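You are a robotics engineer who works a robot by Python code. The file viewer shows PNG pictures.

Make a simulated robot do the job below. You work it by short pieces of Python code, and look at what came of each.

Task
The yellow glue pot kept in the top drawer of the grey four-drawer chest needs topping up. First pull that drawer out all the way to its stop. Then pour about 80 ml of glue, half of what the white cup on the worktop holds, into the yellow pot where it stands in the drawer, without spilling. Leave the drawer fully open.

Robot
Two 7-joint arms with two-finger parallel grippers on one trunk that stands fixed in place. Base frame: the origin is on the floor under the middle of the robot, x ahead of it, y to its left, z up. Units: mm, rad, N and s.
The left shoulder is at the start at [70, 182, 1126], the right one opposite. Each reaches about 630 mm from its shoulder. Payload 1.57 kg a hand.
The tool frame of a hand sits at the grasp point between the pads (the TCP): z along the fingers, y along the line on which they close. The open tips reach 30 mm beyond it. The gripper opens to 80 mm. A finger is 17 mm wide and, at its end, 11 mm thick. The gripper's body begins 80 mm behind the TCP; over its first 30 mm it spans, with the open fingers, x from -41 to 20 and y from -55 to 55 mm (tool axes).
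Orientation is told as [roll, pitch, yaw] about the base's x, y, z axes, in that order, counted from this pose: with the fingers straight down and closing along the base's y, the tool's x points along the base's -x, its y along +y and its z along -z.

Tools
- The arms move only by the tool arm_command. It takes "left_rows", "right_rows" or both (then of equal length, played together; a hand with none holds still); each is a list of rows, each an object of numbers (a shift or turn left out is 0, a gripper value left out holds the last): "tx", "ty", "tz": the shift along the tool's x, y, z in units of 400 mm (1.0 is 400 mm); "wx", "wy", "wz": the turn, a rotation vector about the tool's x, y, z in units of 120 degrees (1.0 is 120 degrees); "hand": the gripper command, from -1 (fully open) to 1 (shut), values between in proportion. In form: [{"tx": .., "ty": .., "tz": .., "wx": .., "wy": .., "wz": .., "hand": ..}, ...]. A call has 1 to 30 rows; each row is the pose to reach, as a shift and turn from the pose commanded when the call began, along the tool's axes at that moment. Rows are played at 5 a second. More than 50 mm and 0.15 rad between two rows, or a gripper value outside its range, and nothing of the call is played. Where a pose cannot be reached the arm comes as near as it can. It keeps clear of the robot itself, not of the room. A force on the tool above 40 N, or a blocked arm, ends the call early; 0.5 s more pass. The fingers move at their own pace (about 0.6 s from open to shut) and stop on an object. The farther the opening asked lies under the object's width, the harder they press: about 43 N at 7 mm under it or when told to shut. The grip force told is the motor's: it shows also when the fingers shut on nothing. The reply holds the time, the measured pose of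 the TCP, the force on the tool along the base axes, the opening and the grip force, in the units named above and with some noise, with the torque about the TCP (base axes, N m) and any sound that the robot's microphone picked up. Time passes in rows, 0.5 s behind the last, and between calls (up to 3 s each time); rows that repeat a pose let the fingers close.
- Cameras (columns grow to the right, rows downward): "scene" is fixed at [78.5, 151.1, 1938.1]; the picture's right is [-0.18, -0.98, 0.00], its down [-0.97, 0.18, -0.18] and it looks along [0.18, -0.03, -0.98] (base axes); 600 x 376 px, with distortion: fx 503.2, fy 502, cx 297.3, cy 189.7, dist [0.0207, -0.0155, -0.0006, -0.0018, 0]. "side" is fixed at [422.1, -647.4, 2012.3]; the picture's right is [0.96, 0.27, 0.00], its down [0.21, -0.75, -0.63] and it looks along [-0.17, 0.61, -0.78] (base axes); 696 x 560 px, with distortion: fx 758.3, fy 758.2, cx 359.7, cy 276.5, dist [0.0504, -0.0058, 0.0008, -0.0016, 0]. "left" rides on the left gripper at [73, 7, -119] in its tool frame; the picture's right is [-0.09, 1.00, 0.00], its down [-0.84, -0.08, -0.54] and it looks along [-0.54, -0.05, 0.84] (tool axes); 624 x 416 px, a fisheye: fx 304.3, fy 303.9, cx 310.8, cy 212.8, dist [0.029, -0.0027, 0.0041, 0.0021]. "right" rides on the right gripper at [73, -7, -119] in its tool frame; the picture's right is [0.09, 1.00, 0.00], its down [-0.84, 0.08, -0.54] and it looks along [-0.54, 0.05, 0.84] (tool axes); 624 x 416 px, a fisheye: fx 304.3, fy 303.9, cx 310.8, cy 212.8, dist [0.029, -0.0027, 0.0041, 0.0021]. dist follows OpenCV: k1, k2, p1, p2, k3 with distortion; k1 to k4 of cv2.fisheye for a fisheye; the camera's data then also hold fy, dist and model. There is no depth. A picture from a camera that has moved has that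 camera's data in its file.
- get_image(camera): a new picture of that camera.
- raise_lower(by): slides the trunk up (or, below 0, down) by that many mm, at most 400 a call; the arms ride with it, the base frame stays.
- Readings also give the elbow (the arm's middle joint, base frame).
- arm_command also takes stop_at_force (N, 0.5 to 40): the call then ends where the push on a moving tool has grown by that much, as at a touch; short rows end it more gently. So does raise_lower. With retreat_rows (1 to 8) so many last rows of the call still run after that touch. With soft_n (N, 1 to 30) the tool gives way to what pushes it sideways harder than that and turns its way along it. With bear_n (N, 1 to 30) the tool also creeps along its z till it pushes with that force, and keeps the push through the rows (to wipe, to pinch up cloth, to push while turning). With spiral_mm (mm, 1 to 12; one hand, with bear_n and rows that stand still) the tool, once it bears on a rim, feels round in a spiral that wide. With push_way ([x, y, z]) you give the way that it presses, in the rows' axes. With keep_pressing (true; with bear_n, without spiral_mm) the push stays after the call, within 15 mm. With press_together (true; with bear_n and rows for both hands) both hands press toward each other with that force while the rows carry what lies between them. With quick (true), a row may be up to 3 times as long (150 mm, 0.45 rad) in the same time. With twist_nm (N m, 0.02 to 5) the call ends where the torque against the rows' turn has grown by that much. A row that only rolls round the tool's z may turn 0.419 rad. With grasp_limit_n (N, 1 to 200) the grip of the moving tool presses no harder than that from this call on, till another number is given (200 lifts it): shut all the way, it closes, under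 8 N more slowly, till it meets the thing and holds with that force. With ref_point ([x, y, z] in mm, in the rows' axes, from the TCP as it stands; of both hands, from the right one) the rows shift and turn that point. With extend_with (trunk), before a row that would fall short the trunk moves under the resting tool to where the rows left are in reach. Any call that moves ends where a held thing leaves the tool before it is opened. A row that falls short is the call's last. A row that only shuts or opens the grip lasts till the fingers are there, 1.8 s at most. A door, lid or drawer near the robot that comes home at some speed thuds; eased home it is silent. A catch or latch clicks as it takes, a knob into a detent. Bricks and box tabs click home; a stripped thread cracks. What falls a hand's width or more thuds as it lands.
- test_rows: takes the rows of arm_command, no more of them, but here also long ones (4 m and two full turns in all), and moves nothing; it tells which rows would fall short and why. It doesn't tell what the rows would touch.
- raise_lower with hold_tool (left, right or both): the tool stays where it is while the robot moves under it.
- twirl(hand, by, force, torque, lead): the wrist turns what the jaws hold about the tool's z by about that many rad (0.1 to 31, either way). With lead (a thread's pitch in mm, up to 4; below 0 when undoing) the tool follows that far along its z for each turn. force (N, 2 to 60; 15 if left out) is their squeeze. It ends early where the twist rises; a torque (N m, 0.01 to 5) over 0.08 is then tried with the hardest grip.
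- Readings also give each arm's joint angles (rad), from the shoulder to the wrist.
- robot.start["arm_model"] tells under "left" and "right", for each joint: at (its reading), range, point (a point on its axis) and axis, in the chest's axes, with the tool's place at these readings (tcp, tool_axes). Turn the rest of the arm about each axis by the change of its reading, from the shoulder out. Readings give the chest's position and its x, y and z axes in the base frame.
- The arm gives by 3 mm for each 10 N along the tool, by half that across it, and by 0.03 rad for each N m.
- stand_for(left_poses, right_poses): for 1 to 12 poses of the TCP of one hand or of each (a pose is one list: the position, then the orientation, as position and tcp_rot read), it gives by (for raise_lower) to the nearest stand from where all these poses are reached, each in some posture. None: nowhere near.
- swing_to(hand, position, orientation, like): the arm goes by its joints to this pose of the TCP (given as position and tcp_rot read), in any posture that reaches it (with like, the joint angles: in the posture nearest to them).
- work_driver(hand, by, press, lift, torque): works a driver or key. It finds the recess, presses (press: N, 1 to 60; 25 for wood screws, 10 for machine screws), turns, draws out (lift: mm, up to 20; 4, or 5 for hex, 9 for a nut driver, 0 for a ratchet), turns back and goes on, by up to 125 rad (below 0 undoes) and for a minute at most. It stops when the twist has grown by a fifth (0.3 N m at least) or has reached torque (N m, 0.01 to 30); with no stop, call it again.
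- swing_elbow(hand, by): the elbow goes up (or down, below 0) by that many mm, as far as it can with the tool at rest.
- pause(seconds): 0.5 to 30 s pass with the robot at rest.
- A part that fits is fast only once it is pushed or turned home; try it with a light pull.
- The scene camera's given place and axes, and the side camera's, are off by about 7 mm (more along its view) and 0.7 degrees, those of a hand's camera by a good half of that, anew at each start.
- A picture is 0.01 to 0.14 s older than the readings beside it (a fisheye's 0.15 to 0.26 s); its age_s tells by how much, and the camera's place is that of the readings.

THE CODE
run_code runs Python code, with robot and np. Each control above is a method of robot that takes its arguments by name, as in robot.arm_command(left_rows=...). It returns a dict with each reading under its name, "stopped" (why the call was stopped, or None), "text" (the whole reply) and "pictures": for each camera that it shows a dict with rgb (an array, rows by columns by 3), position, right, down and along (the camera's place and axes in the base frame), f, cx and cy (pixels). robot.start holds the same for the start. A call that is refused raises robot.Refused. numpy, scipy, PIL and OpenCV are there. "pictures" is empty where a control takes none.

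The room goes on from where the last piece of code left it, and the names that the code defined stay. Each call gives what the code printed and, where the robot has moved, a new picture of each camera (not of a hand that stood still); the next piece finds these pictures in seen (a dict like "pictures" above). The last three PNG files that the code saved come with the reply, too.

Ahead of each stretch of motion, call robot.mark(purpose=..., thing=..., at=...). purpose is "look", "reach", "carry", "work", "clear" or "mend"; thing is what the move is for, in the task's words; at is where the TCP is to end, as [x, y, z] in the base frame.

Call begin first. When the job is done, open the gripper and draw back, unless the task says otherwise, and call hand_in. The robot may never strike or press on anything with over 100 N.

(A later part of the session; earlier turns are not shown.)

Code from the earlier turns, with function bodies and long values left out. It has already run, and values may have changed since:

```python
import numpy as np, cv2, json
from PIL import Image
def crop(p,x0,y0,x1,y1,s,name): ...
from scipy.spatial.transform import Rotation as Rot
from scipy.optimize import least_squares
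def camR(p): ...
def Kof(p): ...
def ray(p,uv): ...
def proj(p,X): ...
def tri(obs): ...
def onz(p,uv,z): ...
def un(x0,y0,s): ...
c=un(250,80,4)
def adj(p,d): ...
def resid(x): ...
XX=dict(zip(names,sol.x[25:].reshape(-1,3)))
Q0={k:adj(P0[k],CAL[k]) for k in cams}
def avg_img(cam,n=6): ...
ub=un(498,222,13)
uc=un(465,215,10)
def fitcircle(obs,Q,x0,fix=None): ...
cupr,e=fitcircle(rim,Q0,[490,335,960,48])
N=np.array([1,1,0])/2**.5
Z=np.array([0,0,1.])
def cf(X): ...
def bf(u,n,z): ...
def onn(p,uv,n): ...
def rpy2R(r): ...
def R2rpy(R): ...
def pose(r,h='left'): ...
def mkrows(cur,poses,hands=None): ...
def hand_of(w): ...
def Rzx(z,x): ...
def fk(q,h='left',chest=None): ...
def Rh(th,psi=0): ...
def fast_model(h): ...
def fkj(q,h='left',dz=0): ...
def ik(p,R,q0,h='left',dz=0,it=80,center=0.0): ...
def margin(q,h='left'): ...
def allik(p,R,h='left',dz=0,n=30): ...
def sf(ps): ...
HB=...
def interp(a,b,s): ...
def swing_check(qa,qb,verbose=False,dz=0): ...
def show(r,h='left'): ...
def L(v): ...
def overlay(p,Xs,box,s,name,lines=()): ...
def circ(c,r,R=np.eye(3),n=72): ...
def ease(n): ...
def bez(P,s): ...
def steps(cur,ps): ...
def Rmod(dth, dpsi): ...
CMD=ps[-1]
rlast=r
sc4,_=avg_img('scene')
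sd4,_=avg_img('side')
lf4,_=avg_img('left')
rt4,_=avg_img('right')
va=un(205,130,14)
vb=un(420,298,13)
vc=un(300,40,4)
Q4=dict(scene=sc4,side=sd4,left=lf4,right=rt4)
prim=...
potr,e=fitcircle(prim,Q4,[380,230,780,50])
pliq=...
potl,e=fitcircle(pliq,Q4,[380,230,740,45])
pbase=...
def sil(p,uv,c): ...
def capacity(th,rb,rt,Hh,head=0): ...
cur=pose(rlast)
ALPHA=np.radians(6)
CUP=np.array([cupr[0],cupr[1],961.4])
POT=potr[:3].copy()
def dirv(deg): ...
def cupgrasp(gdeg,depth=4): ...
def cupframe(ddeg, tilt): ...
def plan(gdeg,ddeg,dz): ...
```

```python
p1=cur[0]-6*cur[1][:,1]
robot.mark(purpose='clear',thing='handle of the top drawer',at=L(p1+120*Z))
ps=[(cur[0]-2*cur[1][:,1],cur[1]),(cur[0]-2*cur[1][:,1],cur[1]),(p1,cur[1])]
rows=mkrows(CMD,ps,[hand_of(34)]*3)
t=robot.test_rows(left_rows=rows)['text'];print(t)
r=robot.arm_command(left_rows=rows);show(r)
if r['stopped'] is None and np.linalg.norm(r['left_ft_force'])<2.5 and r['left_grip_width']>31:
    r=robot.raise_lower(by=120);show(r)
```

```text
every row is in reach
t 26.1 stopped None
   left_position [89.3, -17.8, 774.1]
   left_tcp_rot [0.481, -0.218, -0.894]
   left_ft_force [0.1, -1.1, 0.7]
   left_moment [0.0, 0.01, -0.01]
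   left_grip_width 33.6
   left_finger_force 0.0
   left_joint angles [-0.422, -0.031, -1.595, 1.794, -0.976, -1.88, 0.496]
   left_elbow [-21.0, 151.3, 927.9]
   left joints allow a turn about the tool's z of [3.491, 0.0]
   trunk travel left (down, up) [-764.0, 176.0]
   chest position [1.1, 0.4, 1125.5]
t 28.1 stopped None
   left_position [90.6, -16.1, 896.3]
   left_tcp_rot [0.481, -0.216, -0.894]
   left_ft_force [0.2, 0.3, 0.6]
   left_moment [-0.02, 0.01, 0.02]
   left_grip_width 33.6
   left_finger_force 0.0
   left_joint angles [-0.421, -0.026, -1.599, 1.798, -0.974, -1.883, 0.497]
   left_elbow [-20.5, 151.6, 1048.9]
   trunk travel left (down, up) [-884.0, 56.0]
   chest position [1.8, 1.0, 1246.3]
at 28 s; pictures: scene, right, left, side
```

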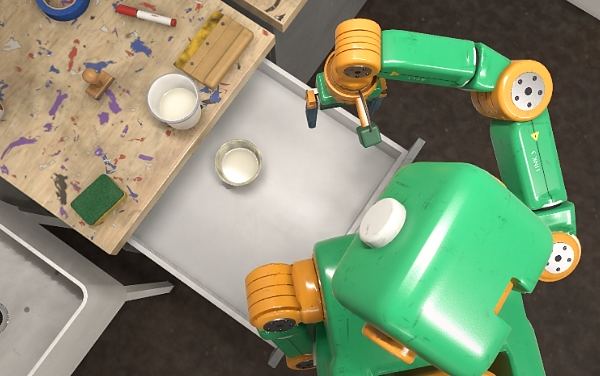

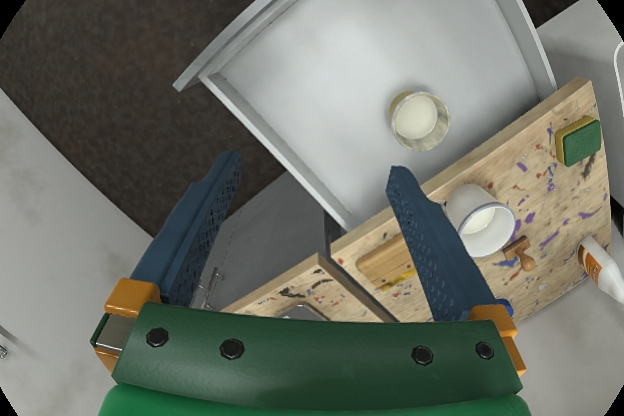

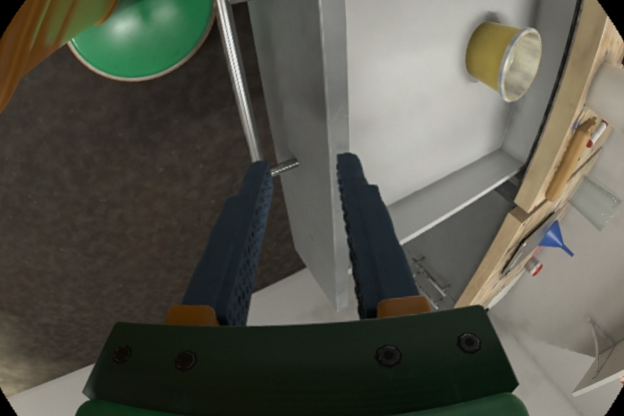

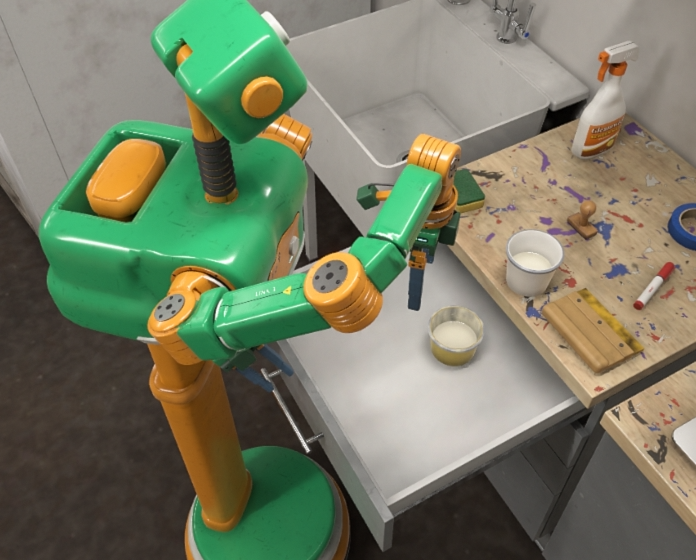

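```python
P5=dict(seen);rlast=r;cur=pose(r)
GD=225;DD=130
GP,GR=cupgrasp(GD);PREC=GP-50*GR[:,2]
C0=cupframe(GD-180,0);lip0=CUP+C0[:,1]*47;Rrel=C0.T@GR;prel=C0.T@(GP-lip0)
T=lambda lip,dd,t:(lip+cupframe(dd,t)@prel,cupframe(dd,t)@Rrel)
lipP=POT-12*dirv(DD)+38*Z
ctrl=[cur[0],[290,130,880],[370,215,1050],PREC]
ps=[(bez(ctrl,s),interp(cur,(GP,GR),s**1.5)[1]) for s in ease(20)]
print(steps(cur,ps))
for p,R in ps: print(cf(p+R@[0,28,30]).round(),cf(p+R@[0,-28,30]).round())
print(robot.test_rows(left_rows=mkrows(cur,ps+[(GP,GR),(GP+25*Z,GR),T(lipP+110*Z,DD,15),T(lipP,DD,48),T(lipP,DD,70)]))['text'])
```

```text
(np.float64(39.332508864048535), 0.038006574607059654)
[ 83.  96. 883.] [ 83.  46. 857.]
[ 86. 111. 882.] [ 86.  61. 857.]
[ 89. 134. 882.] [ 89.  84. 857.]
[ 93. 163. 883.] [ 93. 113. 858.]
[ 97. 196. 887.] [ 97. 146. 862.]
[101. 232. 893.] [101. 181. 869.]
[105. 269. 902.] [105. 218. 880.]
[108. 306. 914.] [108. 254. 893.]
[110. 341. 928.] [110. 289. 908.]
[112. 375. 943.] [112. 322. 924.]
[113. 406. 957.] [113. 352. 940.]
[114. 434. 970.] [113. 381. 954.]
[114. 460. 979.] [113. 406. 966.]
[114. 483. 986.] [113. 428. 974.]
[114. 503. 989.] [113. 448. 979.]
[113. 520. 989.] [113. 465. 980.]
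[113. 534. 987.] [113. 478. 979.]
[113. 544. 984.] [113. 489. 977.]
[113. 551. 981.] [113. 495. 975.]
[113. 553. 980.] [113. 497. 974.]
left hand would fall short: row 11, 12, 13, 14, 15, 16, 17, 18, 19, 20, 21, 22, 23, 24, 25 (row 11: the arm would meet the robot's body; short by 29.0 mm and 0.035 rad; another posture of the arm reaches the last pose; with extend_with the robot looks for a place from which the rows are in reach)
at 28 s; pictures: scene, side
```

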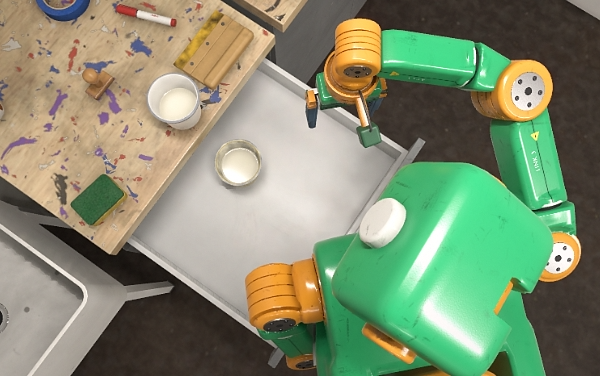

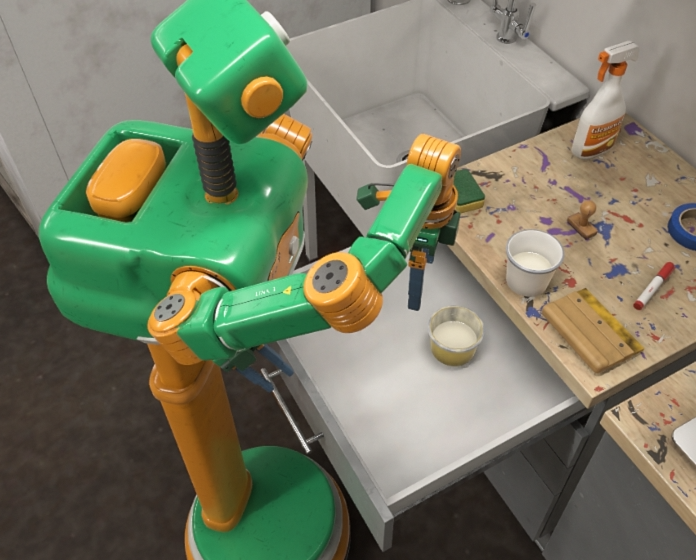

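```python
for c1,c2 in [((90,300,880),(60,440,1040)),((70,300,870),(30,440,1040)),((50,300,870),(0,440,1040)),((90,380,850),(60,440,1040)),((110,380,850),(20,440,1040))]:
    ctrl=[cur[0],bf(*c1),bf(*c2),PREC]
    ps=[(bez(ctrl,s),interp(cur,(GP,GR),s**1.5)[1]) for s in ease(20)]
    print(c1,c2,robot.test_rows(left_rows=mkrows(cur,ps+[(GP,GR),(GP+25*Z,GR),T(lipP+110*Z,DD,15),T(lipP,DD,48),T(lipP,DD,70)]))['text'])
```

```text
(90, 300, 880) (60, 440, 1040) every row is in reach
(70, 300, 870) (30, 440, 1040) left hand would fall short: row 8, 9, 10, 11, 12 (row 8: joint 4 at its end (1 is at the shoulder); short by 16.0 mm and 0.017 rad; another posture of the arm reaches the last pose; with extend_with the robot looks for a place from which the rows are in reach)
(50, 300, 870) (0, 440, 1040) left hand would fall short: row 8, 9, 10, 11, 12, 13, 14, 15, 16, 17 (row 8: joint 4 at its end (1 is at the shoulder); short by 39.0 mm and 0.017 rad; another posture of the arm reaches the last pose; with extend_with the robot looks for a place from which the rows are in reach)
(90, 380, 850) (60, 440, 1040) every row is in reach
(110, 380, 850) (20, 440, 1040) every row is in reach
at 28 s; pictures: scene, side
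```

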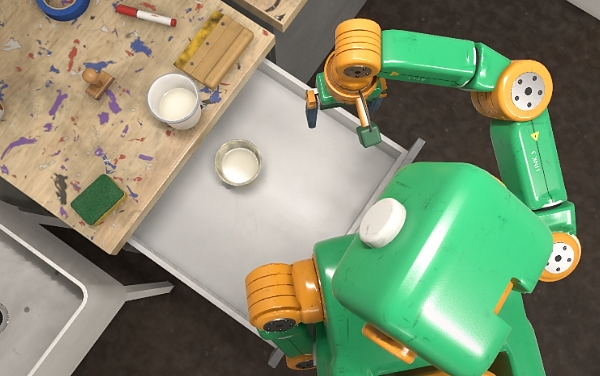

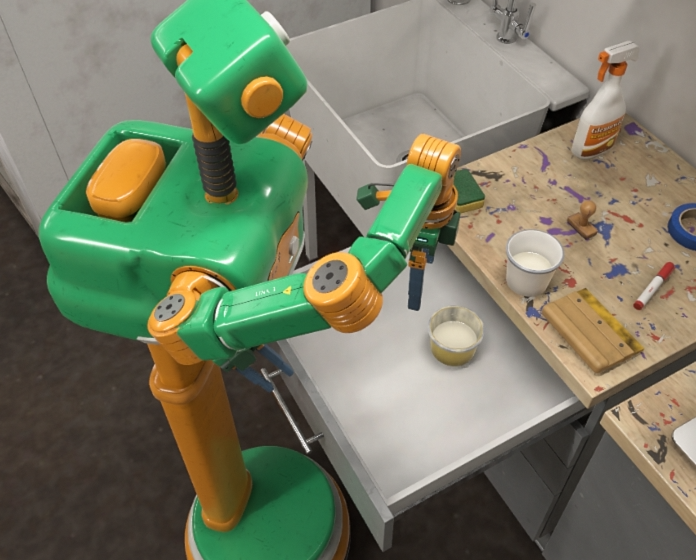

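```python
ctrl=[cur[0],bf(95,360,865),bf(45,440,1045),PREC]
ps=[(bez(ctrl,s),interp(cur,(GP,GR),s**1.5)[1]) for s in ease(20)]
print(steps(cur,ps))
print([tuple(cf(p+R@[0,28,30]).round()[1:]) for p,R in ps[10:]], min((p+R@[0,-28,30])[2] for p,R in ps))
rows=mkrows(cur,ps,[hand_of(26)]*20)
t=robot.test_rows(left_rows=mkrows(cur,ps+[(GP,GR),(GP+25*Z,GR),T(lipP+110*Z,DD,15),T(lipP,DD,48),T(lipP,DD,70)]))['text'];print(t)
if t.startswith('every'):
    robot.mark(purpose='reach',thing='white cup',at=L(GP))
    r=robot.arm_command(left_rows=rows);show(r);CMD=ps[-1];print(CMD[0],R2rpy(CMD[1]))
    l6,_=avg_img('left');rt6,_=avg_img('right')
    pc,Rc=pose(r)
    overlay(l6,[pc+Rc@np.array([x,y,30]) for x in(-8.5,8.5) for y in(-13,13)]+list(XX.values()),(200,20,520,330),3,'a.png',[circ(CUP,49.5),circ([CUP[0],CUP[1],910.2],40.4)])
```

```text
(np.float64(42.160123503968364), 0.038006574607059654)
[(np.float64(437.0), np.float64(950.0)), (np.float64(461.0), np.float64(964.0)), (np.float64(482.0), np.float64(975.0)), (np.float64(501.0), np.float64(982.0)), (np.float64(516.0), np.float64(986.0)), (np.float64(529.0), np.float64(987.0)), (np.float64(539.0), np.float64(986.0)), (np.float64(546.0), np.float64(983.0)), (np.float64(551.0), np.float64(981.0)), (np.float64(553.0), np.float64(980.0))] 854.2467562521276
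every row is in reach
t 32.6 stopped None
   left_position [446.2, 288.8, 1006.0]
   left_tcp_rot [0.107, -0.006, -0.784]
   left_ft_force [-0.6, -0.3, 0.2]
   left_moment [-0.01, 0.02, -0.02]
   left_grip_width 25.6
   left_finger_force 0.1
   left_joint angles [1.026, 0.668, -0.675, 1.227, 0.873, -1.82, -0.543]
   left_elbow [232.0, 308.5, 1166.4]
   left joints allow a turn about the tool's z of [2.443, -3.84]
   trunk travel left (down, up) [-884.0, 56.0]
   chest position [3.5, 1.1, 1245.4]
[ 448.912  289.104 1007.148] [ 0.105  0.    -0.785]
at 33 s; pictures: scene, left, side, a.png
```

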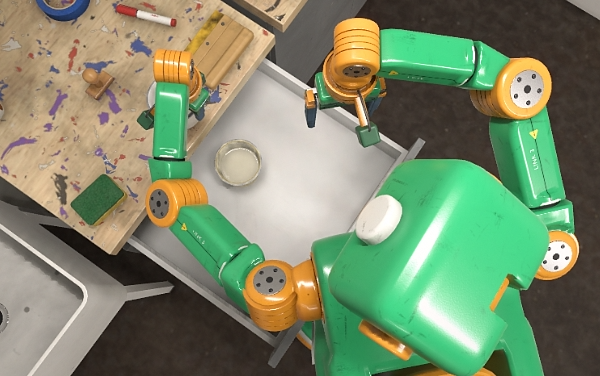

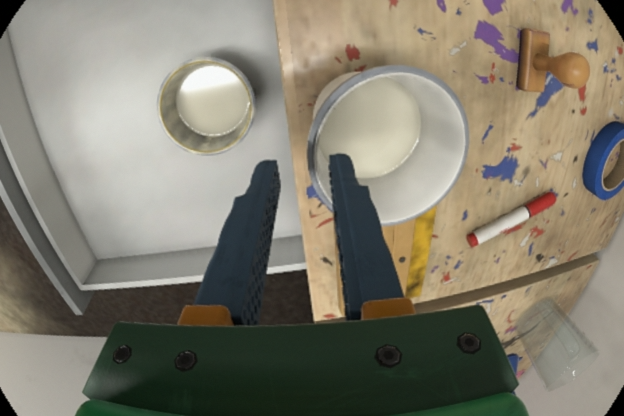

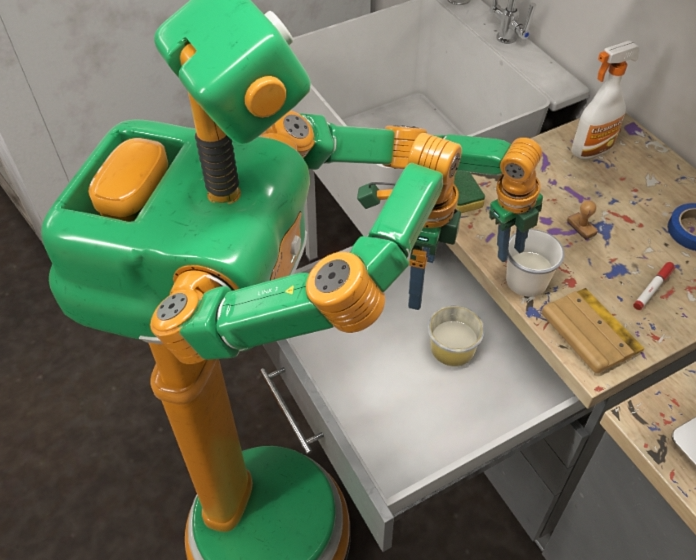

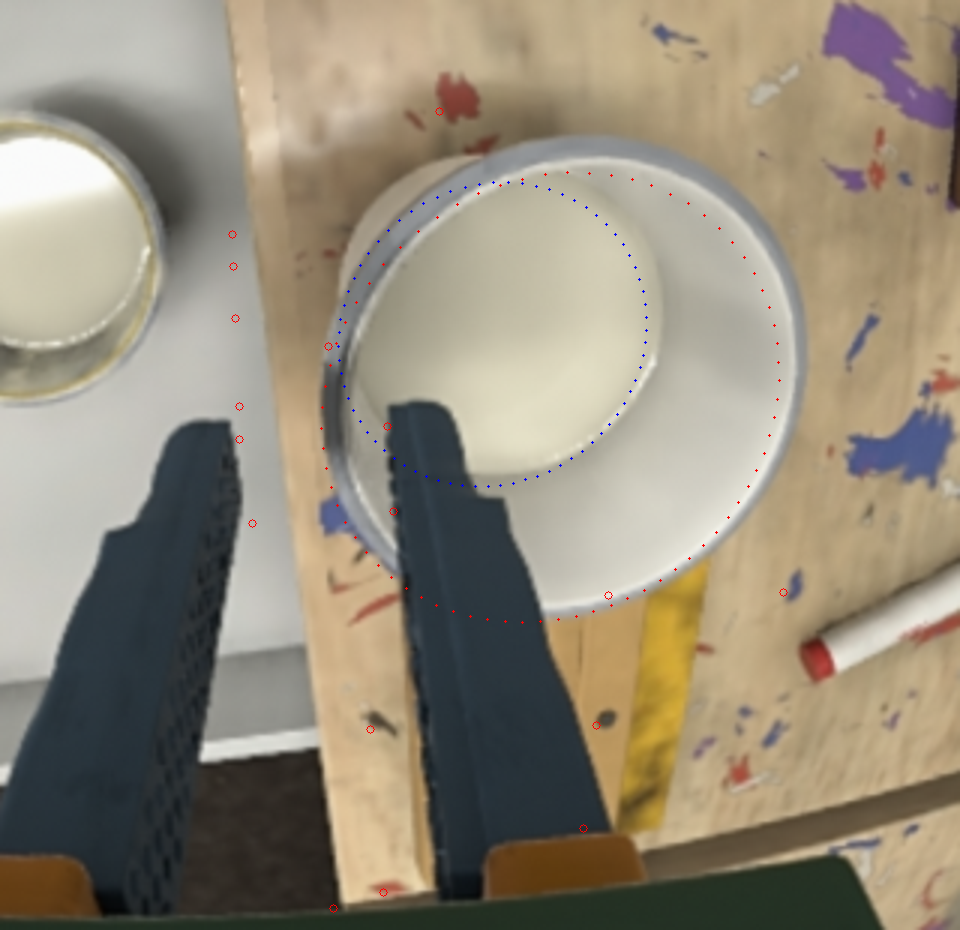

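```python
P6=dict(seen);r6=r
GPc=GP+5.5*GR[:,1]
ps=[(bez([CMD[0],PREC+6*GR[:,1]+15*GR[:,2],GPc],s),GR) for s in ease(6)]+[(GPc,GR)]
rows=mkrows(CMD,ps,[hand_of(26)]*4+[hand_of(20)]*3)
t=robot.test_rows(left_rows=rows)['text'];print(t)
r=robot.arm_command(left_rows=rows);show(r);CMD=ps[-1];print(CMD[0],R2rpy(CMD[1]))
l7,_=avg_img('left');crop(l7,200,0,560,300,3,'a.png')
```

```text
every row is in reach
t 34.8 stopped None
   left_position [454.7, 295.6, 957.2]
   left_tcp_rot [0.104, -0.001, -0.783]
   left_ft_force [-0.2, -0.8, 0.1]
   left_moment [-0.01, -0.01, -0.05]
   left_grip_width 19.8
   left_finger_force 0.1
   left_joint angles [0.972, 0.613, -0.705, 1.042, 0.824, -1.635, -0.623]
   left_elbow [232.3, 296.9, 1156.1]
   left joints allow a turn about the tool's z of [2.443, -4.363]
   trunk travel left (down, up) [-884.0, 56.0]
   chest position [3.7, 1.0, 1245.4]
[456.475 296.667 957.997] [ 0.105  0.    -0.785]
at 35 s; pictures: scene, left, side, a.png
```

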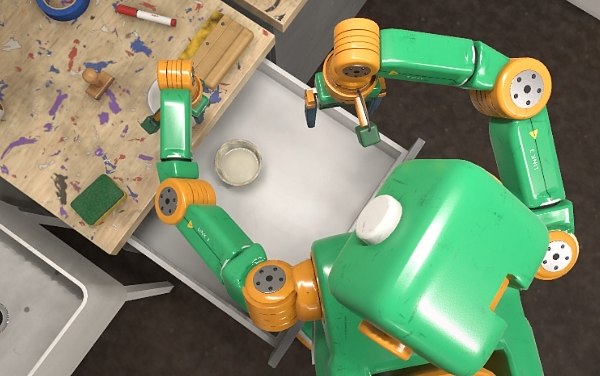

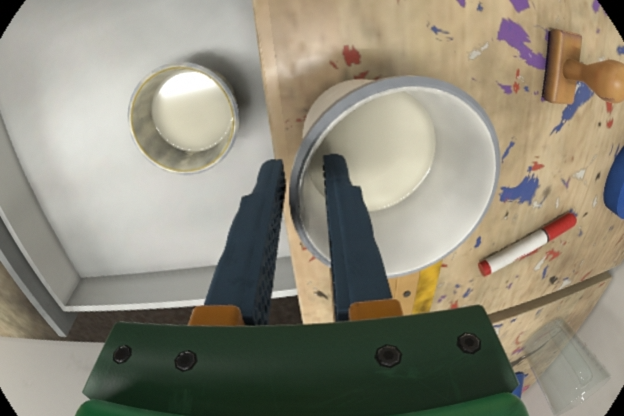

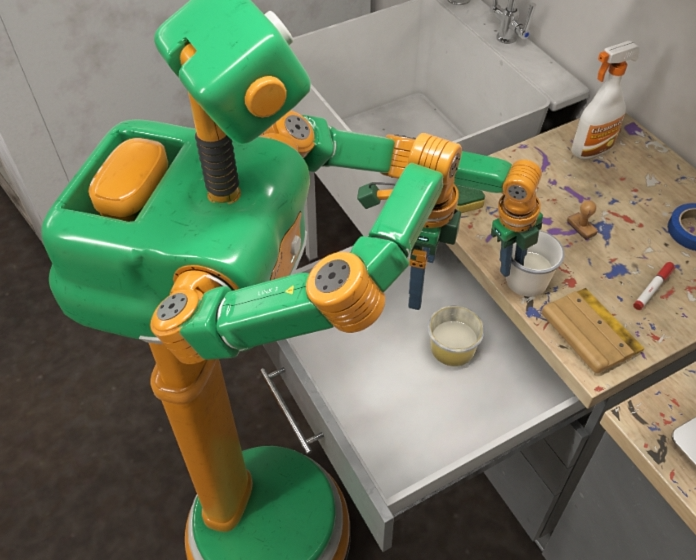

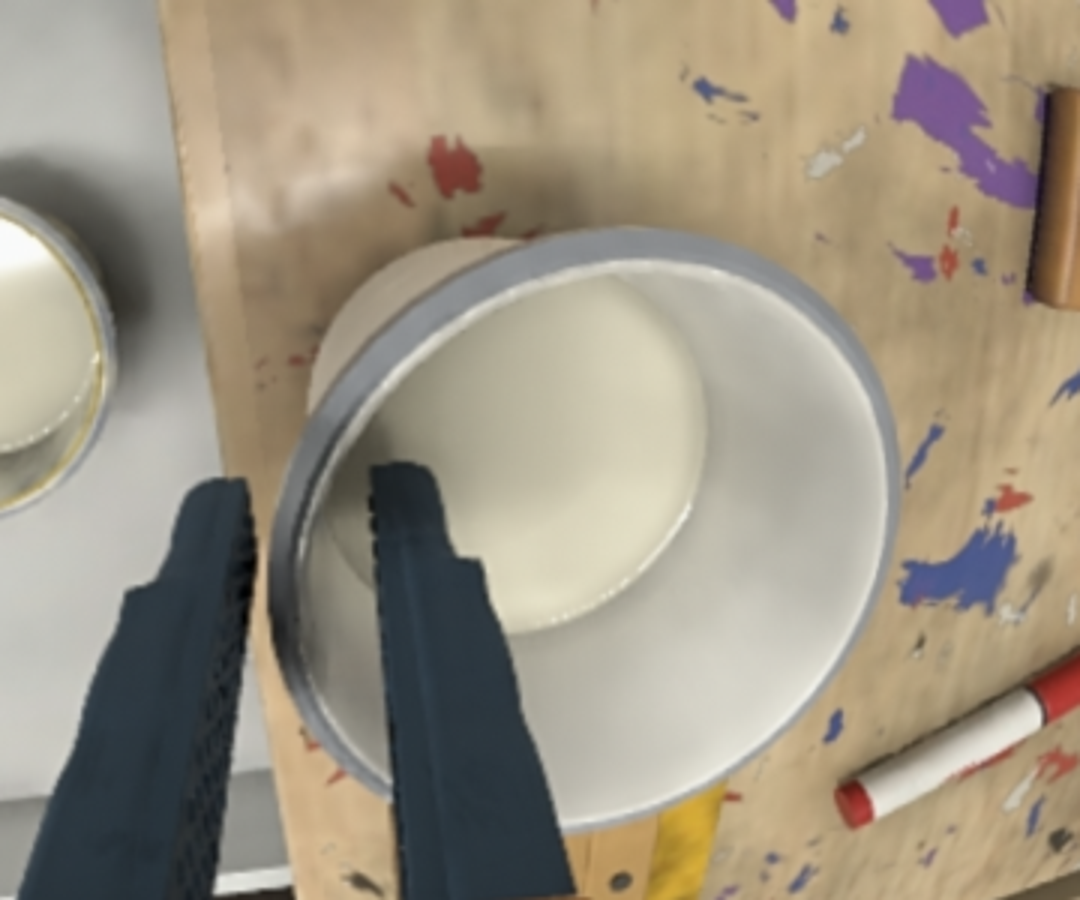

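```python
r7=r
GPc=GPc-2.3*GR[:,1]
ps=[(GPc,GR)]*3
r=robot.arm_command(left_rows=mkrows(CMD,ps,[hand_of(14),1,1]));show(r);CMD=ps[-1];rgrip=r
l8,_=avg_img('left',3);crop(l8,200,0,560,300,3,'a.png')
if r['stopped'] is None and r['left_finger_force']>30 and np.linalg.norm(r['left_ft_force'])<12 and r['left_grip_width']>0.8:
    robot.mark(purpose='carry',thing='white cup',at=L(T(lipP,DD,45)[0]))
    ps=[(GPc+25*s*Z,GR) for s in ease(5)]
    r=robot.arm_command(left_rows=mkrows(CMD,ps));show(r);CMD=ps[-1]
    l9,_=avg_img('left');crop(l9,200,0,560,300,3,'b.png')
```

```text
t 35.5 stopped None
   left_position [452.6, 294.6, 958.5]
   left_tcp_rot [0.109, 0.004, -0.786]
   left_ft_force [0.7, -0.1, 2.0]
   left_mean force [0.24, 0.5, 1.15]
   left_moment [0.16, -0.01, -0.02]
   left_grip_width 3.2
   left_finger_force 43.0
   left_joint angles [0.965, 0.62, -0.707, 1.073, 0.82, -1.649, -0.606]
   left_elbow [234.8, 301.1, 1153.8]
   left joints allow a turn about the tool's z of [2.443, -4.363]
   trunk travel left (down, up) [-884.0, 56.0]
   chest position [3.5, 0.8, 1245.4]
t 37.3 stopped None
   left_position [453.1, 294.0, 983.5]
   left_tcp_rot [0.103, 0.0, -0.785]
   left_ft_force [0.0, 0.5, -1.4]
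   left_moment [-0.07, 0.08, 0.0]
   left_grip_width 3.2
   left_finger_force 42.8
   left_joint angles [1.007, 0.637, -0.689, 1.124, 0.841, -1.733, -0.592]
   left_elbow [236.5, 301.4, 1161.6]
   left joints allow a turn about the tool's z of [2.443, -4.363]
   trunk travel left (down, up) [-884.0, 56.0]
   chest position [4.6, 3.0, 1245.7]
at 37 s; pictures: scene, left, side, a.png, b.png
```

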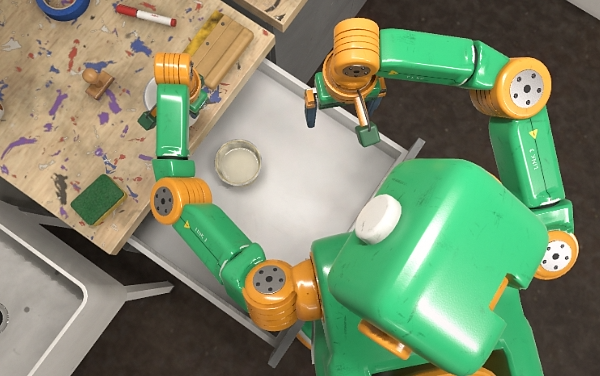

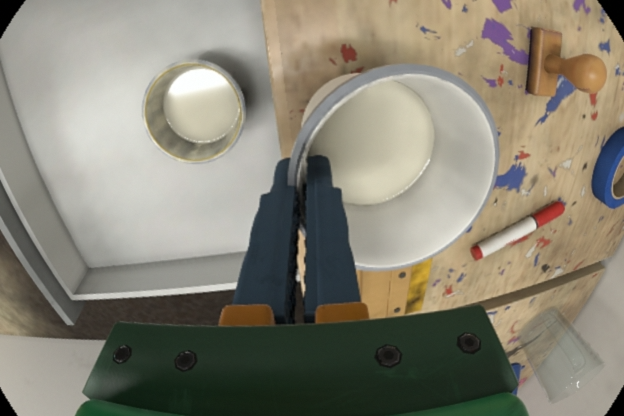

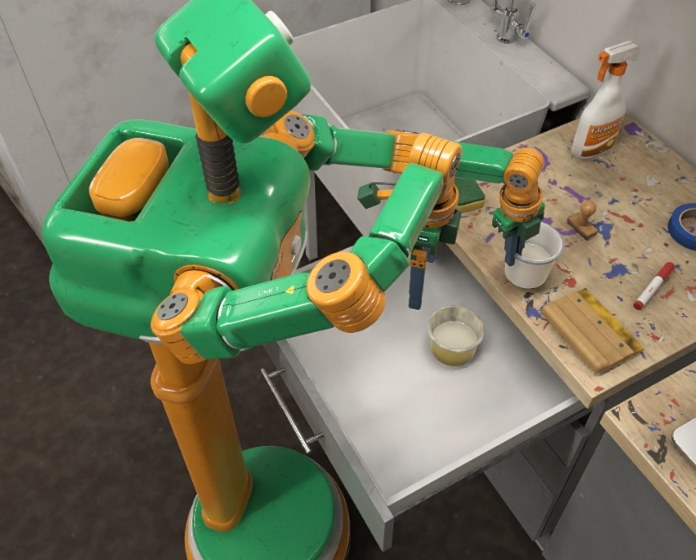

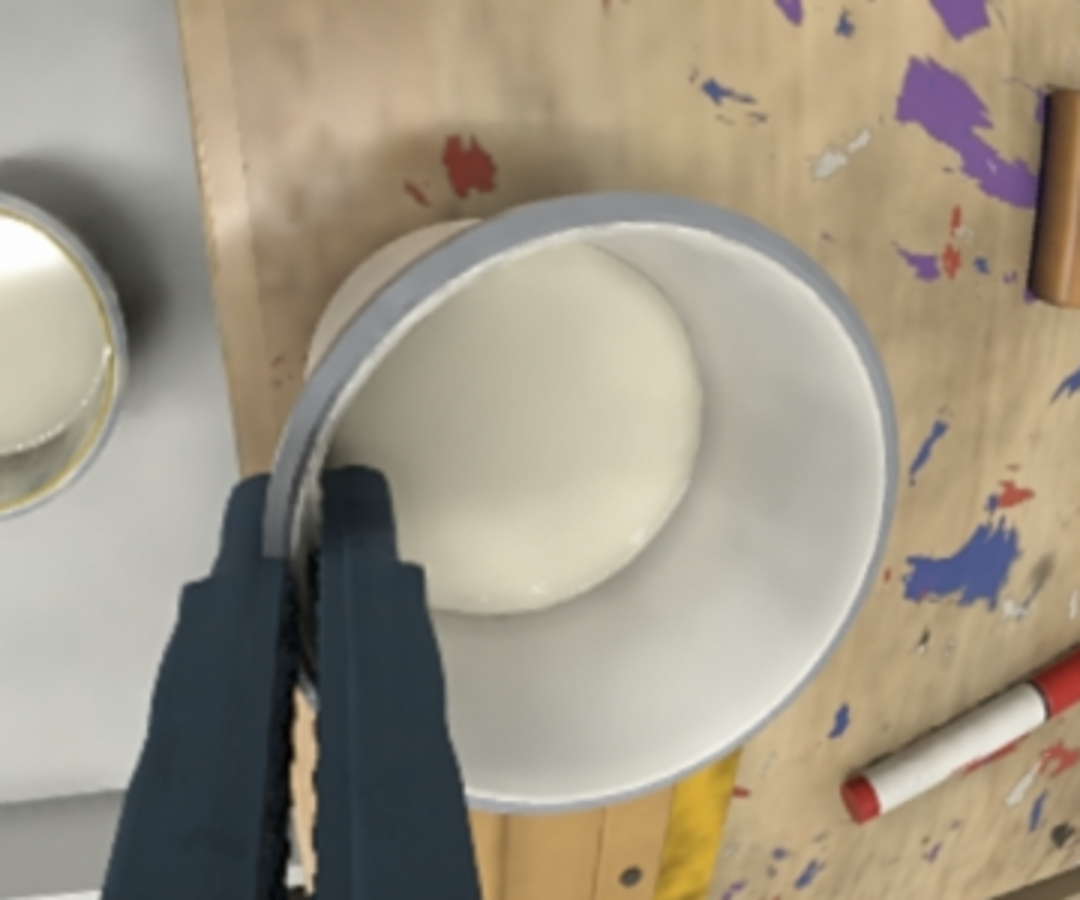

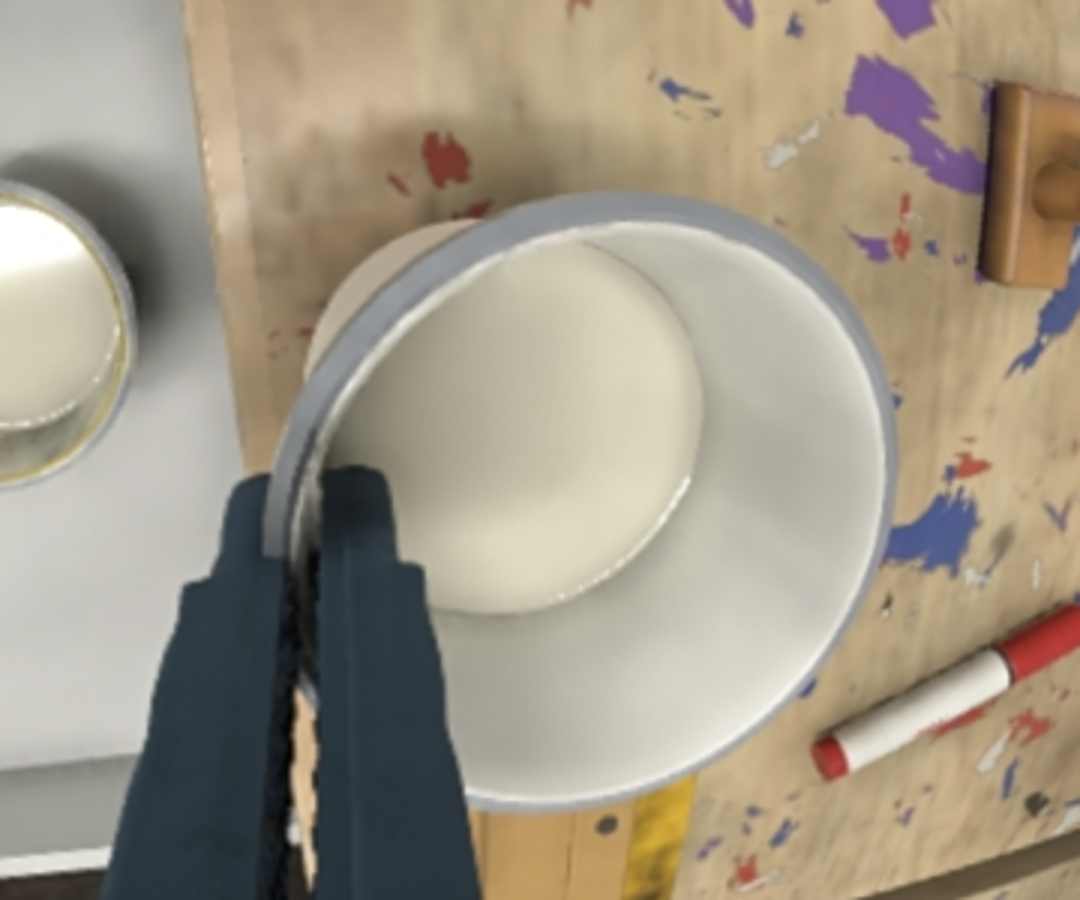

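```python
r9=r
from scipy.ndimage import map_coordinates, gaussian_filter1d
def edges(p,curve,chan,sign,w=5,mask=None,cen=None):
    uv=proj(p,curve);img=chan(p['rgb'].astype(float));out=[]
    tg=np.roll(uv,-1,0)-np.roll(uv,1,0);cen=uv.mean(0) if cen is None else cen
    for q,t_ in zip(uv,tg):
        n=np.array([t_[1],-t_[0]]);n/=np.linalg.norm(n)
        if n@(q-cen)<0:n=-n
        if mask is not None and not mask(q): continue
        s=np.arange(-w,w+.01,.1);v=map_coordinates(img,[q[1]+s*n[1],q[0]+s*n[0]],order=3)
        g=sign*gaussian_filter1d(v,5,order=1);i=np.argmax(g)
        if 3<i<len(s)-4: out.append(q+s[i]*n)
    return np.array(out)
lum=lambda im:im[...,0];yel=lambda im:(im[...,0]-im[...,2])/(im.sum(-1)+30)*500
def Rtilt(a,b): return Rot.from_rotvec([a,b,0]).as_matrix()
def circ_res(p,uv,c,R,rad):
    d=ray(p,uv);o=p['position'];t=((c-o)@R[:,2])/(d@R[:,2]);X=o+d*t[:,None]
    return np.linalg.norm(X-c,axis=1)-rad
w3=un(200,0,3)
man7=np.array([w3(*q) for q in [(630,257),(480,303),(370,410),(305,540),(320,700),(600,818),(750,758),(855,630),(888,500),(855,375),(760,288)]])
man9=np.array([w3(*q) for q in [(630,222),(480,265),(360,372),(305,470),(500,798),(650,783),(780,708),(865,580),(886,470),(850,340),(760,253)]])
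def fit_rim(p,man,mask,rad=49.5,free=True):
    f=lambda x,uv:np.r_[circ_res(p,uv,x[:3],Rtilt(*x[3:5]),rad),x[3:5]*(0.01 if free else 1e4)]
    x=least_squares(f,np.r_[onz(p,man.mean(0),p['position'][2]-115),0,0],args=(man,)).x
    for it in range(2):
        E=edges(p,circ(x[:3],rad,Rtilt(*x[3:5]),120),lum,-1,2.0,mask)
        s=least_squares(f,x,args=(E,),loss='soft_l1',f_scale=.2);x=s.x
    return x,np.std(s.fun),E
m7=lambda q:not(322<q[0]<392 and q[1]>200)
m9=lambda q:not(q[0]<360 and q[1]>160)
x7,e7,E7=fit_rim(l7,man7,m7);x9,e9,E9=fit_rim(l9,man9,m9)
print(x7,e7,x9,e9)
def intool(rr,x):
    p,R=pose(rr);return R.T@(x[:3]-p),R.T@Rtilt(*x[3:5])[:,2]
print(intool(r7,x7),intool(r9,x9),pose(r7)[1].T@Z)
print('cam in tool',pose(r7)[1].T@(l7['position']-pose(r7)[0]),pose(r9)[1].T@(l9['position']-pose(r9)[0]))
def showpts(p,Es,box,s,name):
    x0,y0,x1,y1=box
    im=np.array(Image.fromarray(p['rgb']).crop(box).resize(((x1-x0)*s,(y1-y0)*s),Image.BICUBIC))
    for i,E in enumerate(Es):
        for v in (np.array(E)-[x0,y0]+.5)*s-.5: cv2.circle(im,(int(round(v[0])),int(round(v[1]))),1,[(255,0,0),(0,0,255),(0,160,0),(255,0,255)][i%4],-1)
    Image.fromarray(im).save(name)
def fit_liq(p,x,mask,d0=51,r0=41,w=4):
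    R=Rtilt(*x[3:5]);y=np.array([d0,r0],float)
    for it in range(3):
        E=edges(p,circ(x[:3]-y[0]*R[:,2],y[1],np.eye(3),120),yel,-1,w,mask)
        s=least_squares(lambda y:circ_res(p,E,x[:3]-y[0]*R[:,2],np.eye(3),y[1]),y,loss='soft_l1',f_scale=.3);y=s.x
    return y,np.std(s.fun),E
y7,e,F7=fit_liq(l7,x7,lambda q:(q[0]>374 and q[1]>100) or (q[0]<321 and q[1]>175));print(y7,e)
y9,e,F9=fit_liq(l9,x9,lambda q:q[0]>346 and q[1]>86 and not(q[0]<395 and q[1]<120));print(y9,e)
showpts(l7,[E7,F7],(280,55,510,285),4,'a.png');showpts(l9,[E9,F9],(280,55,510,285),4,'b.png')
```

```text
[487.674 328.232 961.663   0.001  -0.003] 0.13200886243808743 [482.451 329.04  986.036  -0.009  -0.002] 0.07181508900467722
(array([-0.358, 46.602,  0.378]), array([-0.   ,  0.101, -0.995])) (array([ 4.005, 45.552,  2.159]), array([ 0.007,  0.108, -0.994])) [-0.001  0.104 -0.995]
cam in tool [  69.961    9.212 -117.071] [  69.231    7.984 -117.317]
[55.44  42.218] 1.1641092178437284
[54.704 42.268] 1.2752573581973072
at 37 s; pictures: a.png, b.png
```

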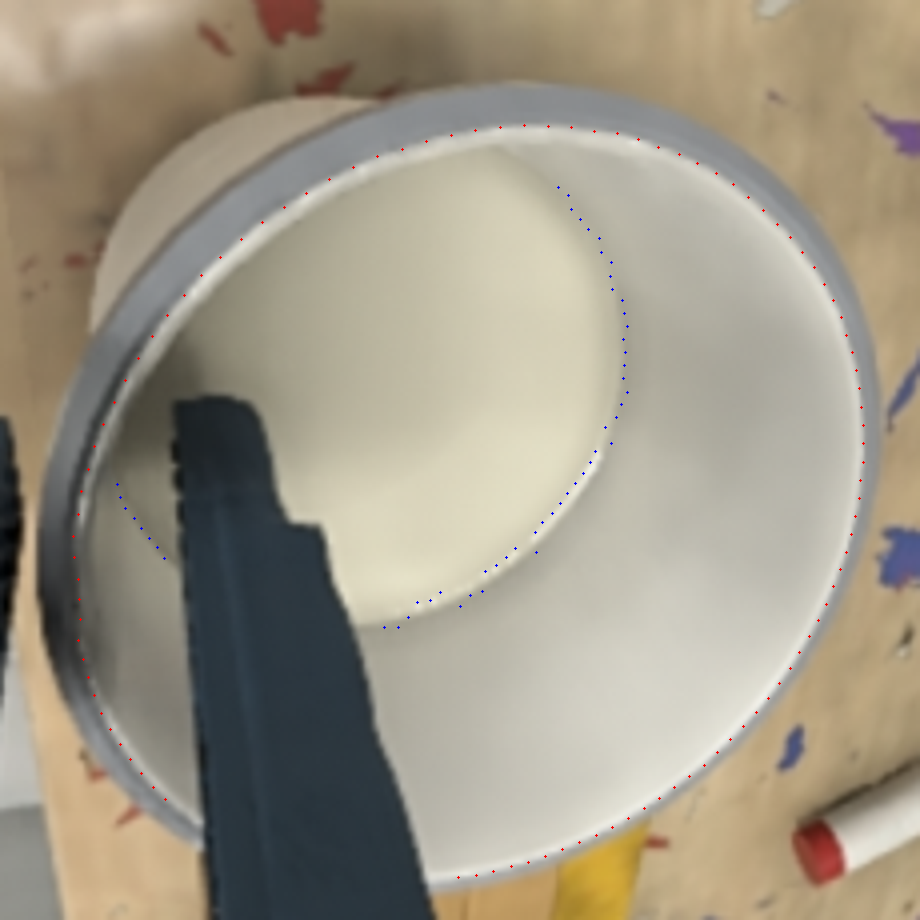

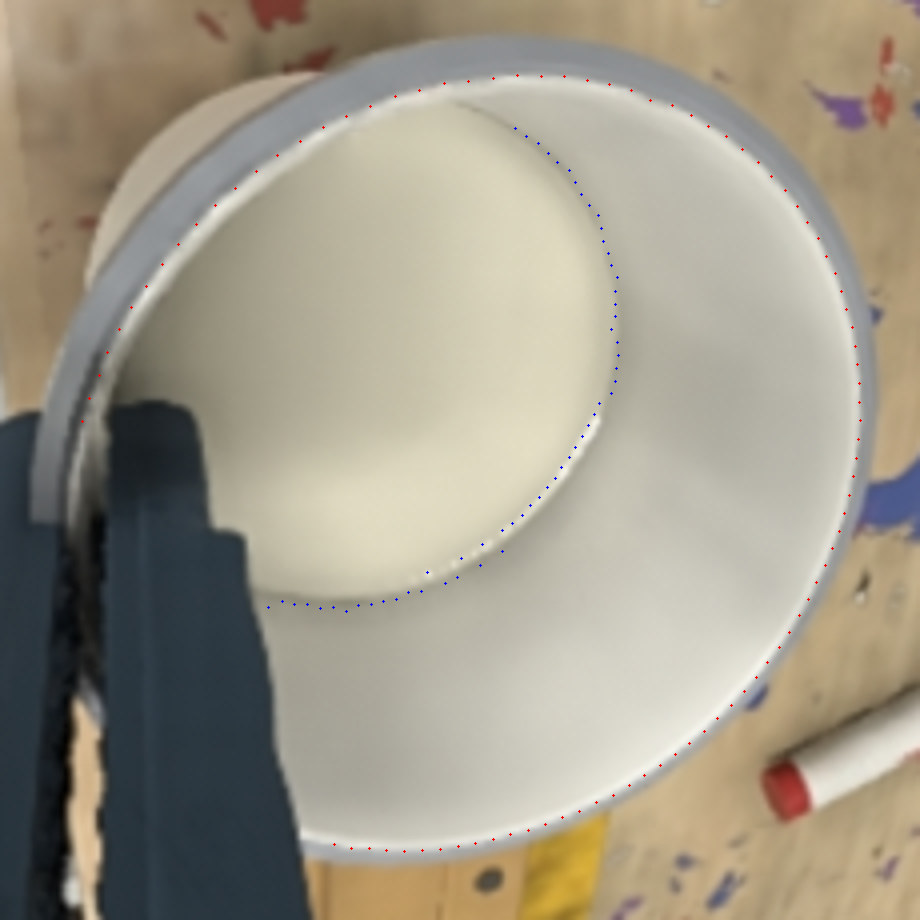

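```python
c_t=np.array([4.5,46.5,2.0]);ax_t=np.array([0.006,0.110,-0.994]);ax_t/=np.linalg.norm(ax_t)
l_t=np.array([0,1.,0]);l_t-=ax_t*(l_t@ax_t);l_t/=np.linalg.norm(l_t)
Ct=np.array([np.cross(l_t,ax_t),l_t,ax_t]).T   # cup frame in tool
RL=48.
def tool_from_cup(c,C): R=C@Ct.T; return c-R@c_t,R
def TL(lip,dd,t): C=cupframe(dd,t); return tool_from_cup(lip-RL*C[:,1],C)
def cup_from_tool(p,R): return p+R@c_t,R@Ct
surf=np.vstack([circ([0,0,-h],49.5-0.106*h,n=48) for h in np.linspace(0,90,19)]+[circ([0,0,-h],52.5,n=48) for h in(0,6)])
def clear(p,R):
    c,C=cup_from_tool(p,R);X=c+surf@C.T;X=np.vstack([X,p+HB@R.T])
    n=X@N;dw=np.hypot(np.maximum(513-n,0),np.maximum(np.maximum(X[:,2]-871.5,838-X[:,2]),0)).min()
    rr=np.hypot(*(X[:,:2]-POT[:2]).T);dp=np.hypot(np.maximum(np.abs(rr-51.5)-2,0),np.maximum(X[:,2]-POT[2],0)).min()
    return round(dw),round(dp)
Ep=edges(l9,circ(POT,52,n=60),yel,-1,5);print('pot by left cam',fitcircle({'l':Ep},{'l':l9},[*POT,52],{2:801}))
DD=128
lipP=POT-12*dirv(DD)+42*Z
c0,Cc0=cup_from_tool(*CMD);C1=cupframe(DD,44);c1=lipP-RL*C1[:,1]
dC=cupframe(45,0).T@Cc0
def carry_path(ss):
    out=[]
    for s in ss:
        c_=bez([c0,c0-95*N+5*Z,c1+60*Z,c1],s);u_=max(0,(s-.3)/.7)
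        C=cupframe(45+(DD-45)*np.sin(s*np.pi/2),44*u_**1.3)@Rot.from_rotvec(Rot.from_matrix(dC).as_rotvec()*(1-s)).as_matrix()
        out.append(tool_from_cup(c_,C))
    return out
ps=carry_path(ease(24));print(steps(CMD,ps));print([clear(*p) for p in ps])
pp=[TL(lipP-(t-44)*0.55*Z,DD,t) for t in (50,55,60,65,70)];print([clear(*p) for p in pp])
print(robot.test_rows(left_rows=mkrows(CMD,ps+pp))['text'])
```

```text
pot by left cam (array([374.787, 234.174, 801.   ,  51.245]), np.float64(0.1569295166449224))
(np.float64(11.87921201824479), 0.12265094309075146)
[(24, 109), (24, 108), (24, 105), (24, 101), (23, 98), (22, 94), (20, 91), (17, 87), (12, 83), (6, 77), (4, 68), (15, 59), (24, 50), (31, 41), (36, 32), (39, 22), (42, 13), (41, 6), (40, 7), (40, 7), (39, 7), (39, 6), (39, 4), (39, 4)]
[(39, 7), (38, 10), (38, 12), (38, 14), (37, 15)]
every row is in reach
at 37 s; pictures: scene, side
```

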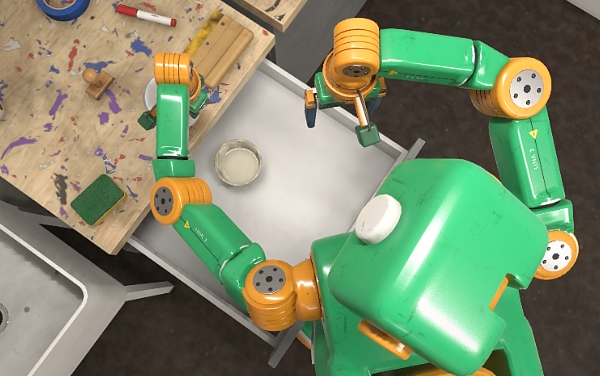

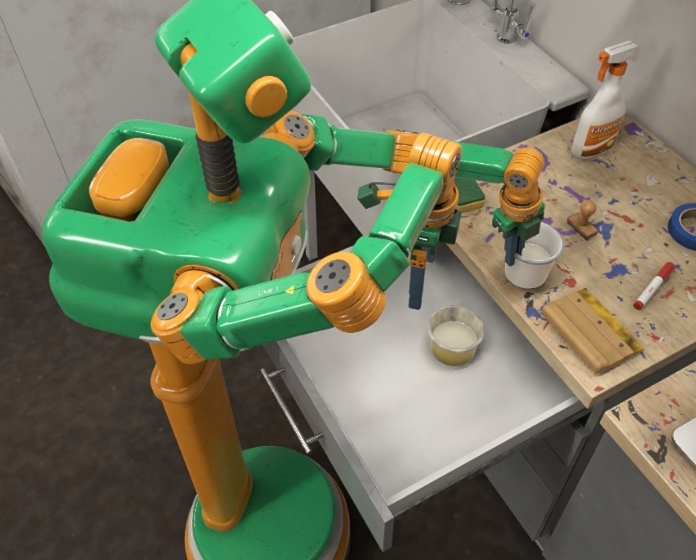

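```python
POT=np.array([374.2,233.2,801.])
def lipat(t): return POT-16*dirv(DD)+(52-(t-44)*0.95)*Z
c1=lipat(44)-RL*C1[:,1]
def carry_path(ss):
    out=[]
    for s in ss:
        c_=bez([c0,c0-120*N+22*Z,c1+85*Z,c1],s);u_=max(0,(s-.3)/.7)
        C=cupframe(45+(DD-45)*np.sin(s*np.pi/2),44*u_**1.3)@Rot.from_rotvec(Rot.from_matrix(dC).as_rotvec()*(1-s)).as_matrix()
        out.append(tool_from_cup(c_,C))
    return out
ps=carry_path(ease(24));print(steps(CMD,ps));cl=np.array([clear(*p) for p in ps]);print(cl.T)
pp=[TL(lipat(t),DD,t) for t in (50,55,60,65,70)];print([clear(*p) for p in pp])
t=robot.test_rows(left_rows=mkrows(CMD,ps+pp))['text'];print(t)
if t.startswith('every') and cl[:,0].min()>=18 and cl[:,1].min()>=12:
    robot.mark(purpose='carry',thing='white cup',at=L(ps[-1][0]))
    r=robot.arm_command(left_rows=mkrows(CMD,ps));show(r);CMD=ps[-1];print(CMD[0],R2rpy(CMD[1]))
    r=robot.pause(seconds=2);print(r['text'])
```

```text
(np.float64(12.600924628986336), 0.12265094309075146)
[[ 24  25  26  28  29  30  30  29  27  23  23  28  35  41  44  46  47  47  46  42  40  39  39  38]
 [108 107 105 103 101 101 101 100  98  94  87  80  72  64  54  43  33  25  21  20  18  16  15  14]]
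[(38, 16), (37, 17), (36, 17), (36, 17), (35, 16)]
every row is in reach
t 42.2 stopped None
   left_position [429.3, 167.0, 915.2]
   left_tcp_rot [-0.653, 0.0, 0.665]
   left_ft_force [0.8, -0.2, -2.7]
   left_moment [-0.01, -0.01, -0.01]
   left_grip_width 3.4
   left_finger_force 43.1
   left_joint angles [0.342, 0.651, -0.379, 1.541, 1.119, -1.127, 0.867]
   left_elbow [149.2, 308.6, 1084.9]
   left joints allow a turn about the tool's z of [3.84, -2.967]
   trunk travel left (down, up) [-884.0, 56.0]
   chest position [4.0, 2.4, 1246.7]
[430.777 168.113 916.331] [-0.658  0.005  0.66 ]
time_s: 44.3
left_position: [429.2, 166.8, 915.3]
left_tcp_rot: [-0.652, 0.001, 0.664]
left_ft_force: [-0.6, 0.7, -1.3]
left_mean force: [0.02, -0.32, -2.26]
left_moment: [0.0, -0.01, 0.01]
left_grip_width: 3.4
left_finger_force: 43.2
left_joint angles: [0.342, 0.651, -0.379, 1.543, 1.119, -1.129, 0.867]
left_elbow: [149.2, 308.6, 1084.9]
right_position: [328.4, 37.7, 1187.3]
right_tcp_rot: [-0.002, 0.001, 0.0]
right_ft_force: [0.0, -0.2, 0.7]
right_mean force: [0.03, -0.05, 0.06]
right_moment: [0.0, 0.05, 0.0]
right_grip_width: 79.9
right_finger_force: 0.1
right_joint angles: [2.014, -0.044, -1.436, 1.25, -1.176, 1.806, -1.772]
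right_elbow: [268.5, -148.8, 1345.0]
trunk travel left (down, up): [-884.0, 56.0]
chest position: [4.0, 2.3, 1246.7]
chest axes: [[1.0, 0.0, -0.003], [0.0, 1.0, -0.0016], [0.003, 0.0016, 1.0]]
at 44 s; pictures: scene, left, side
```

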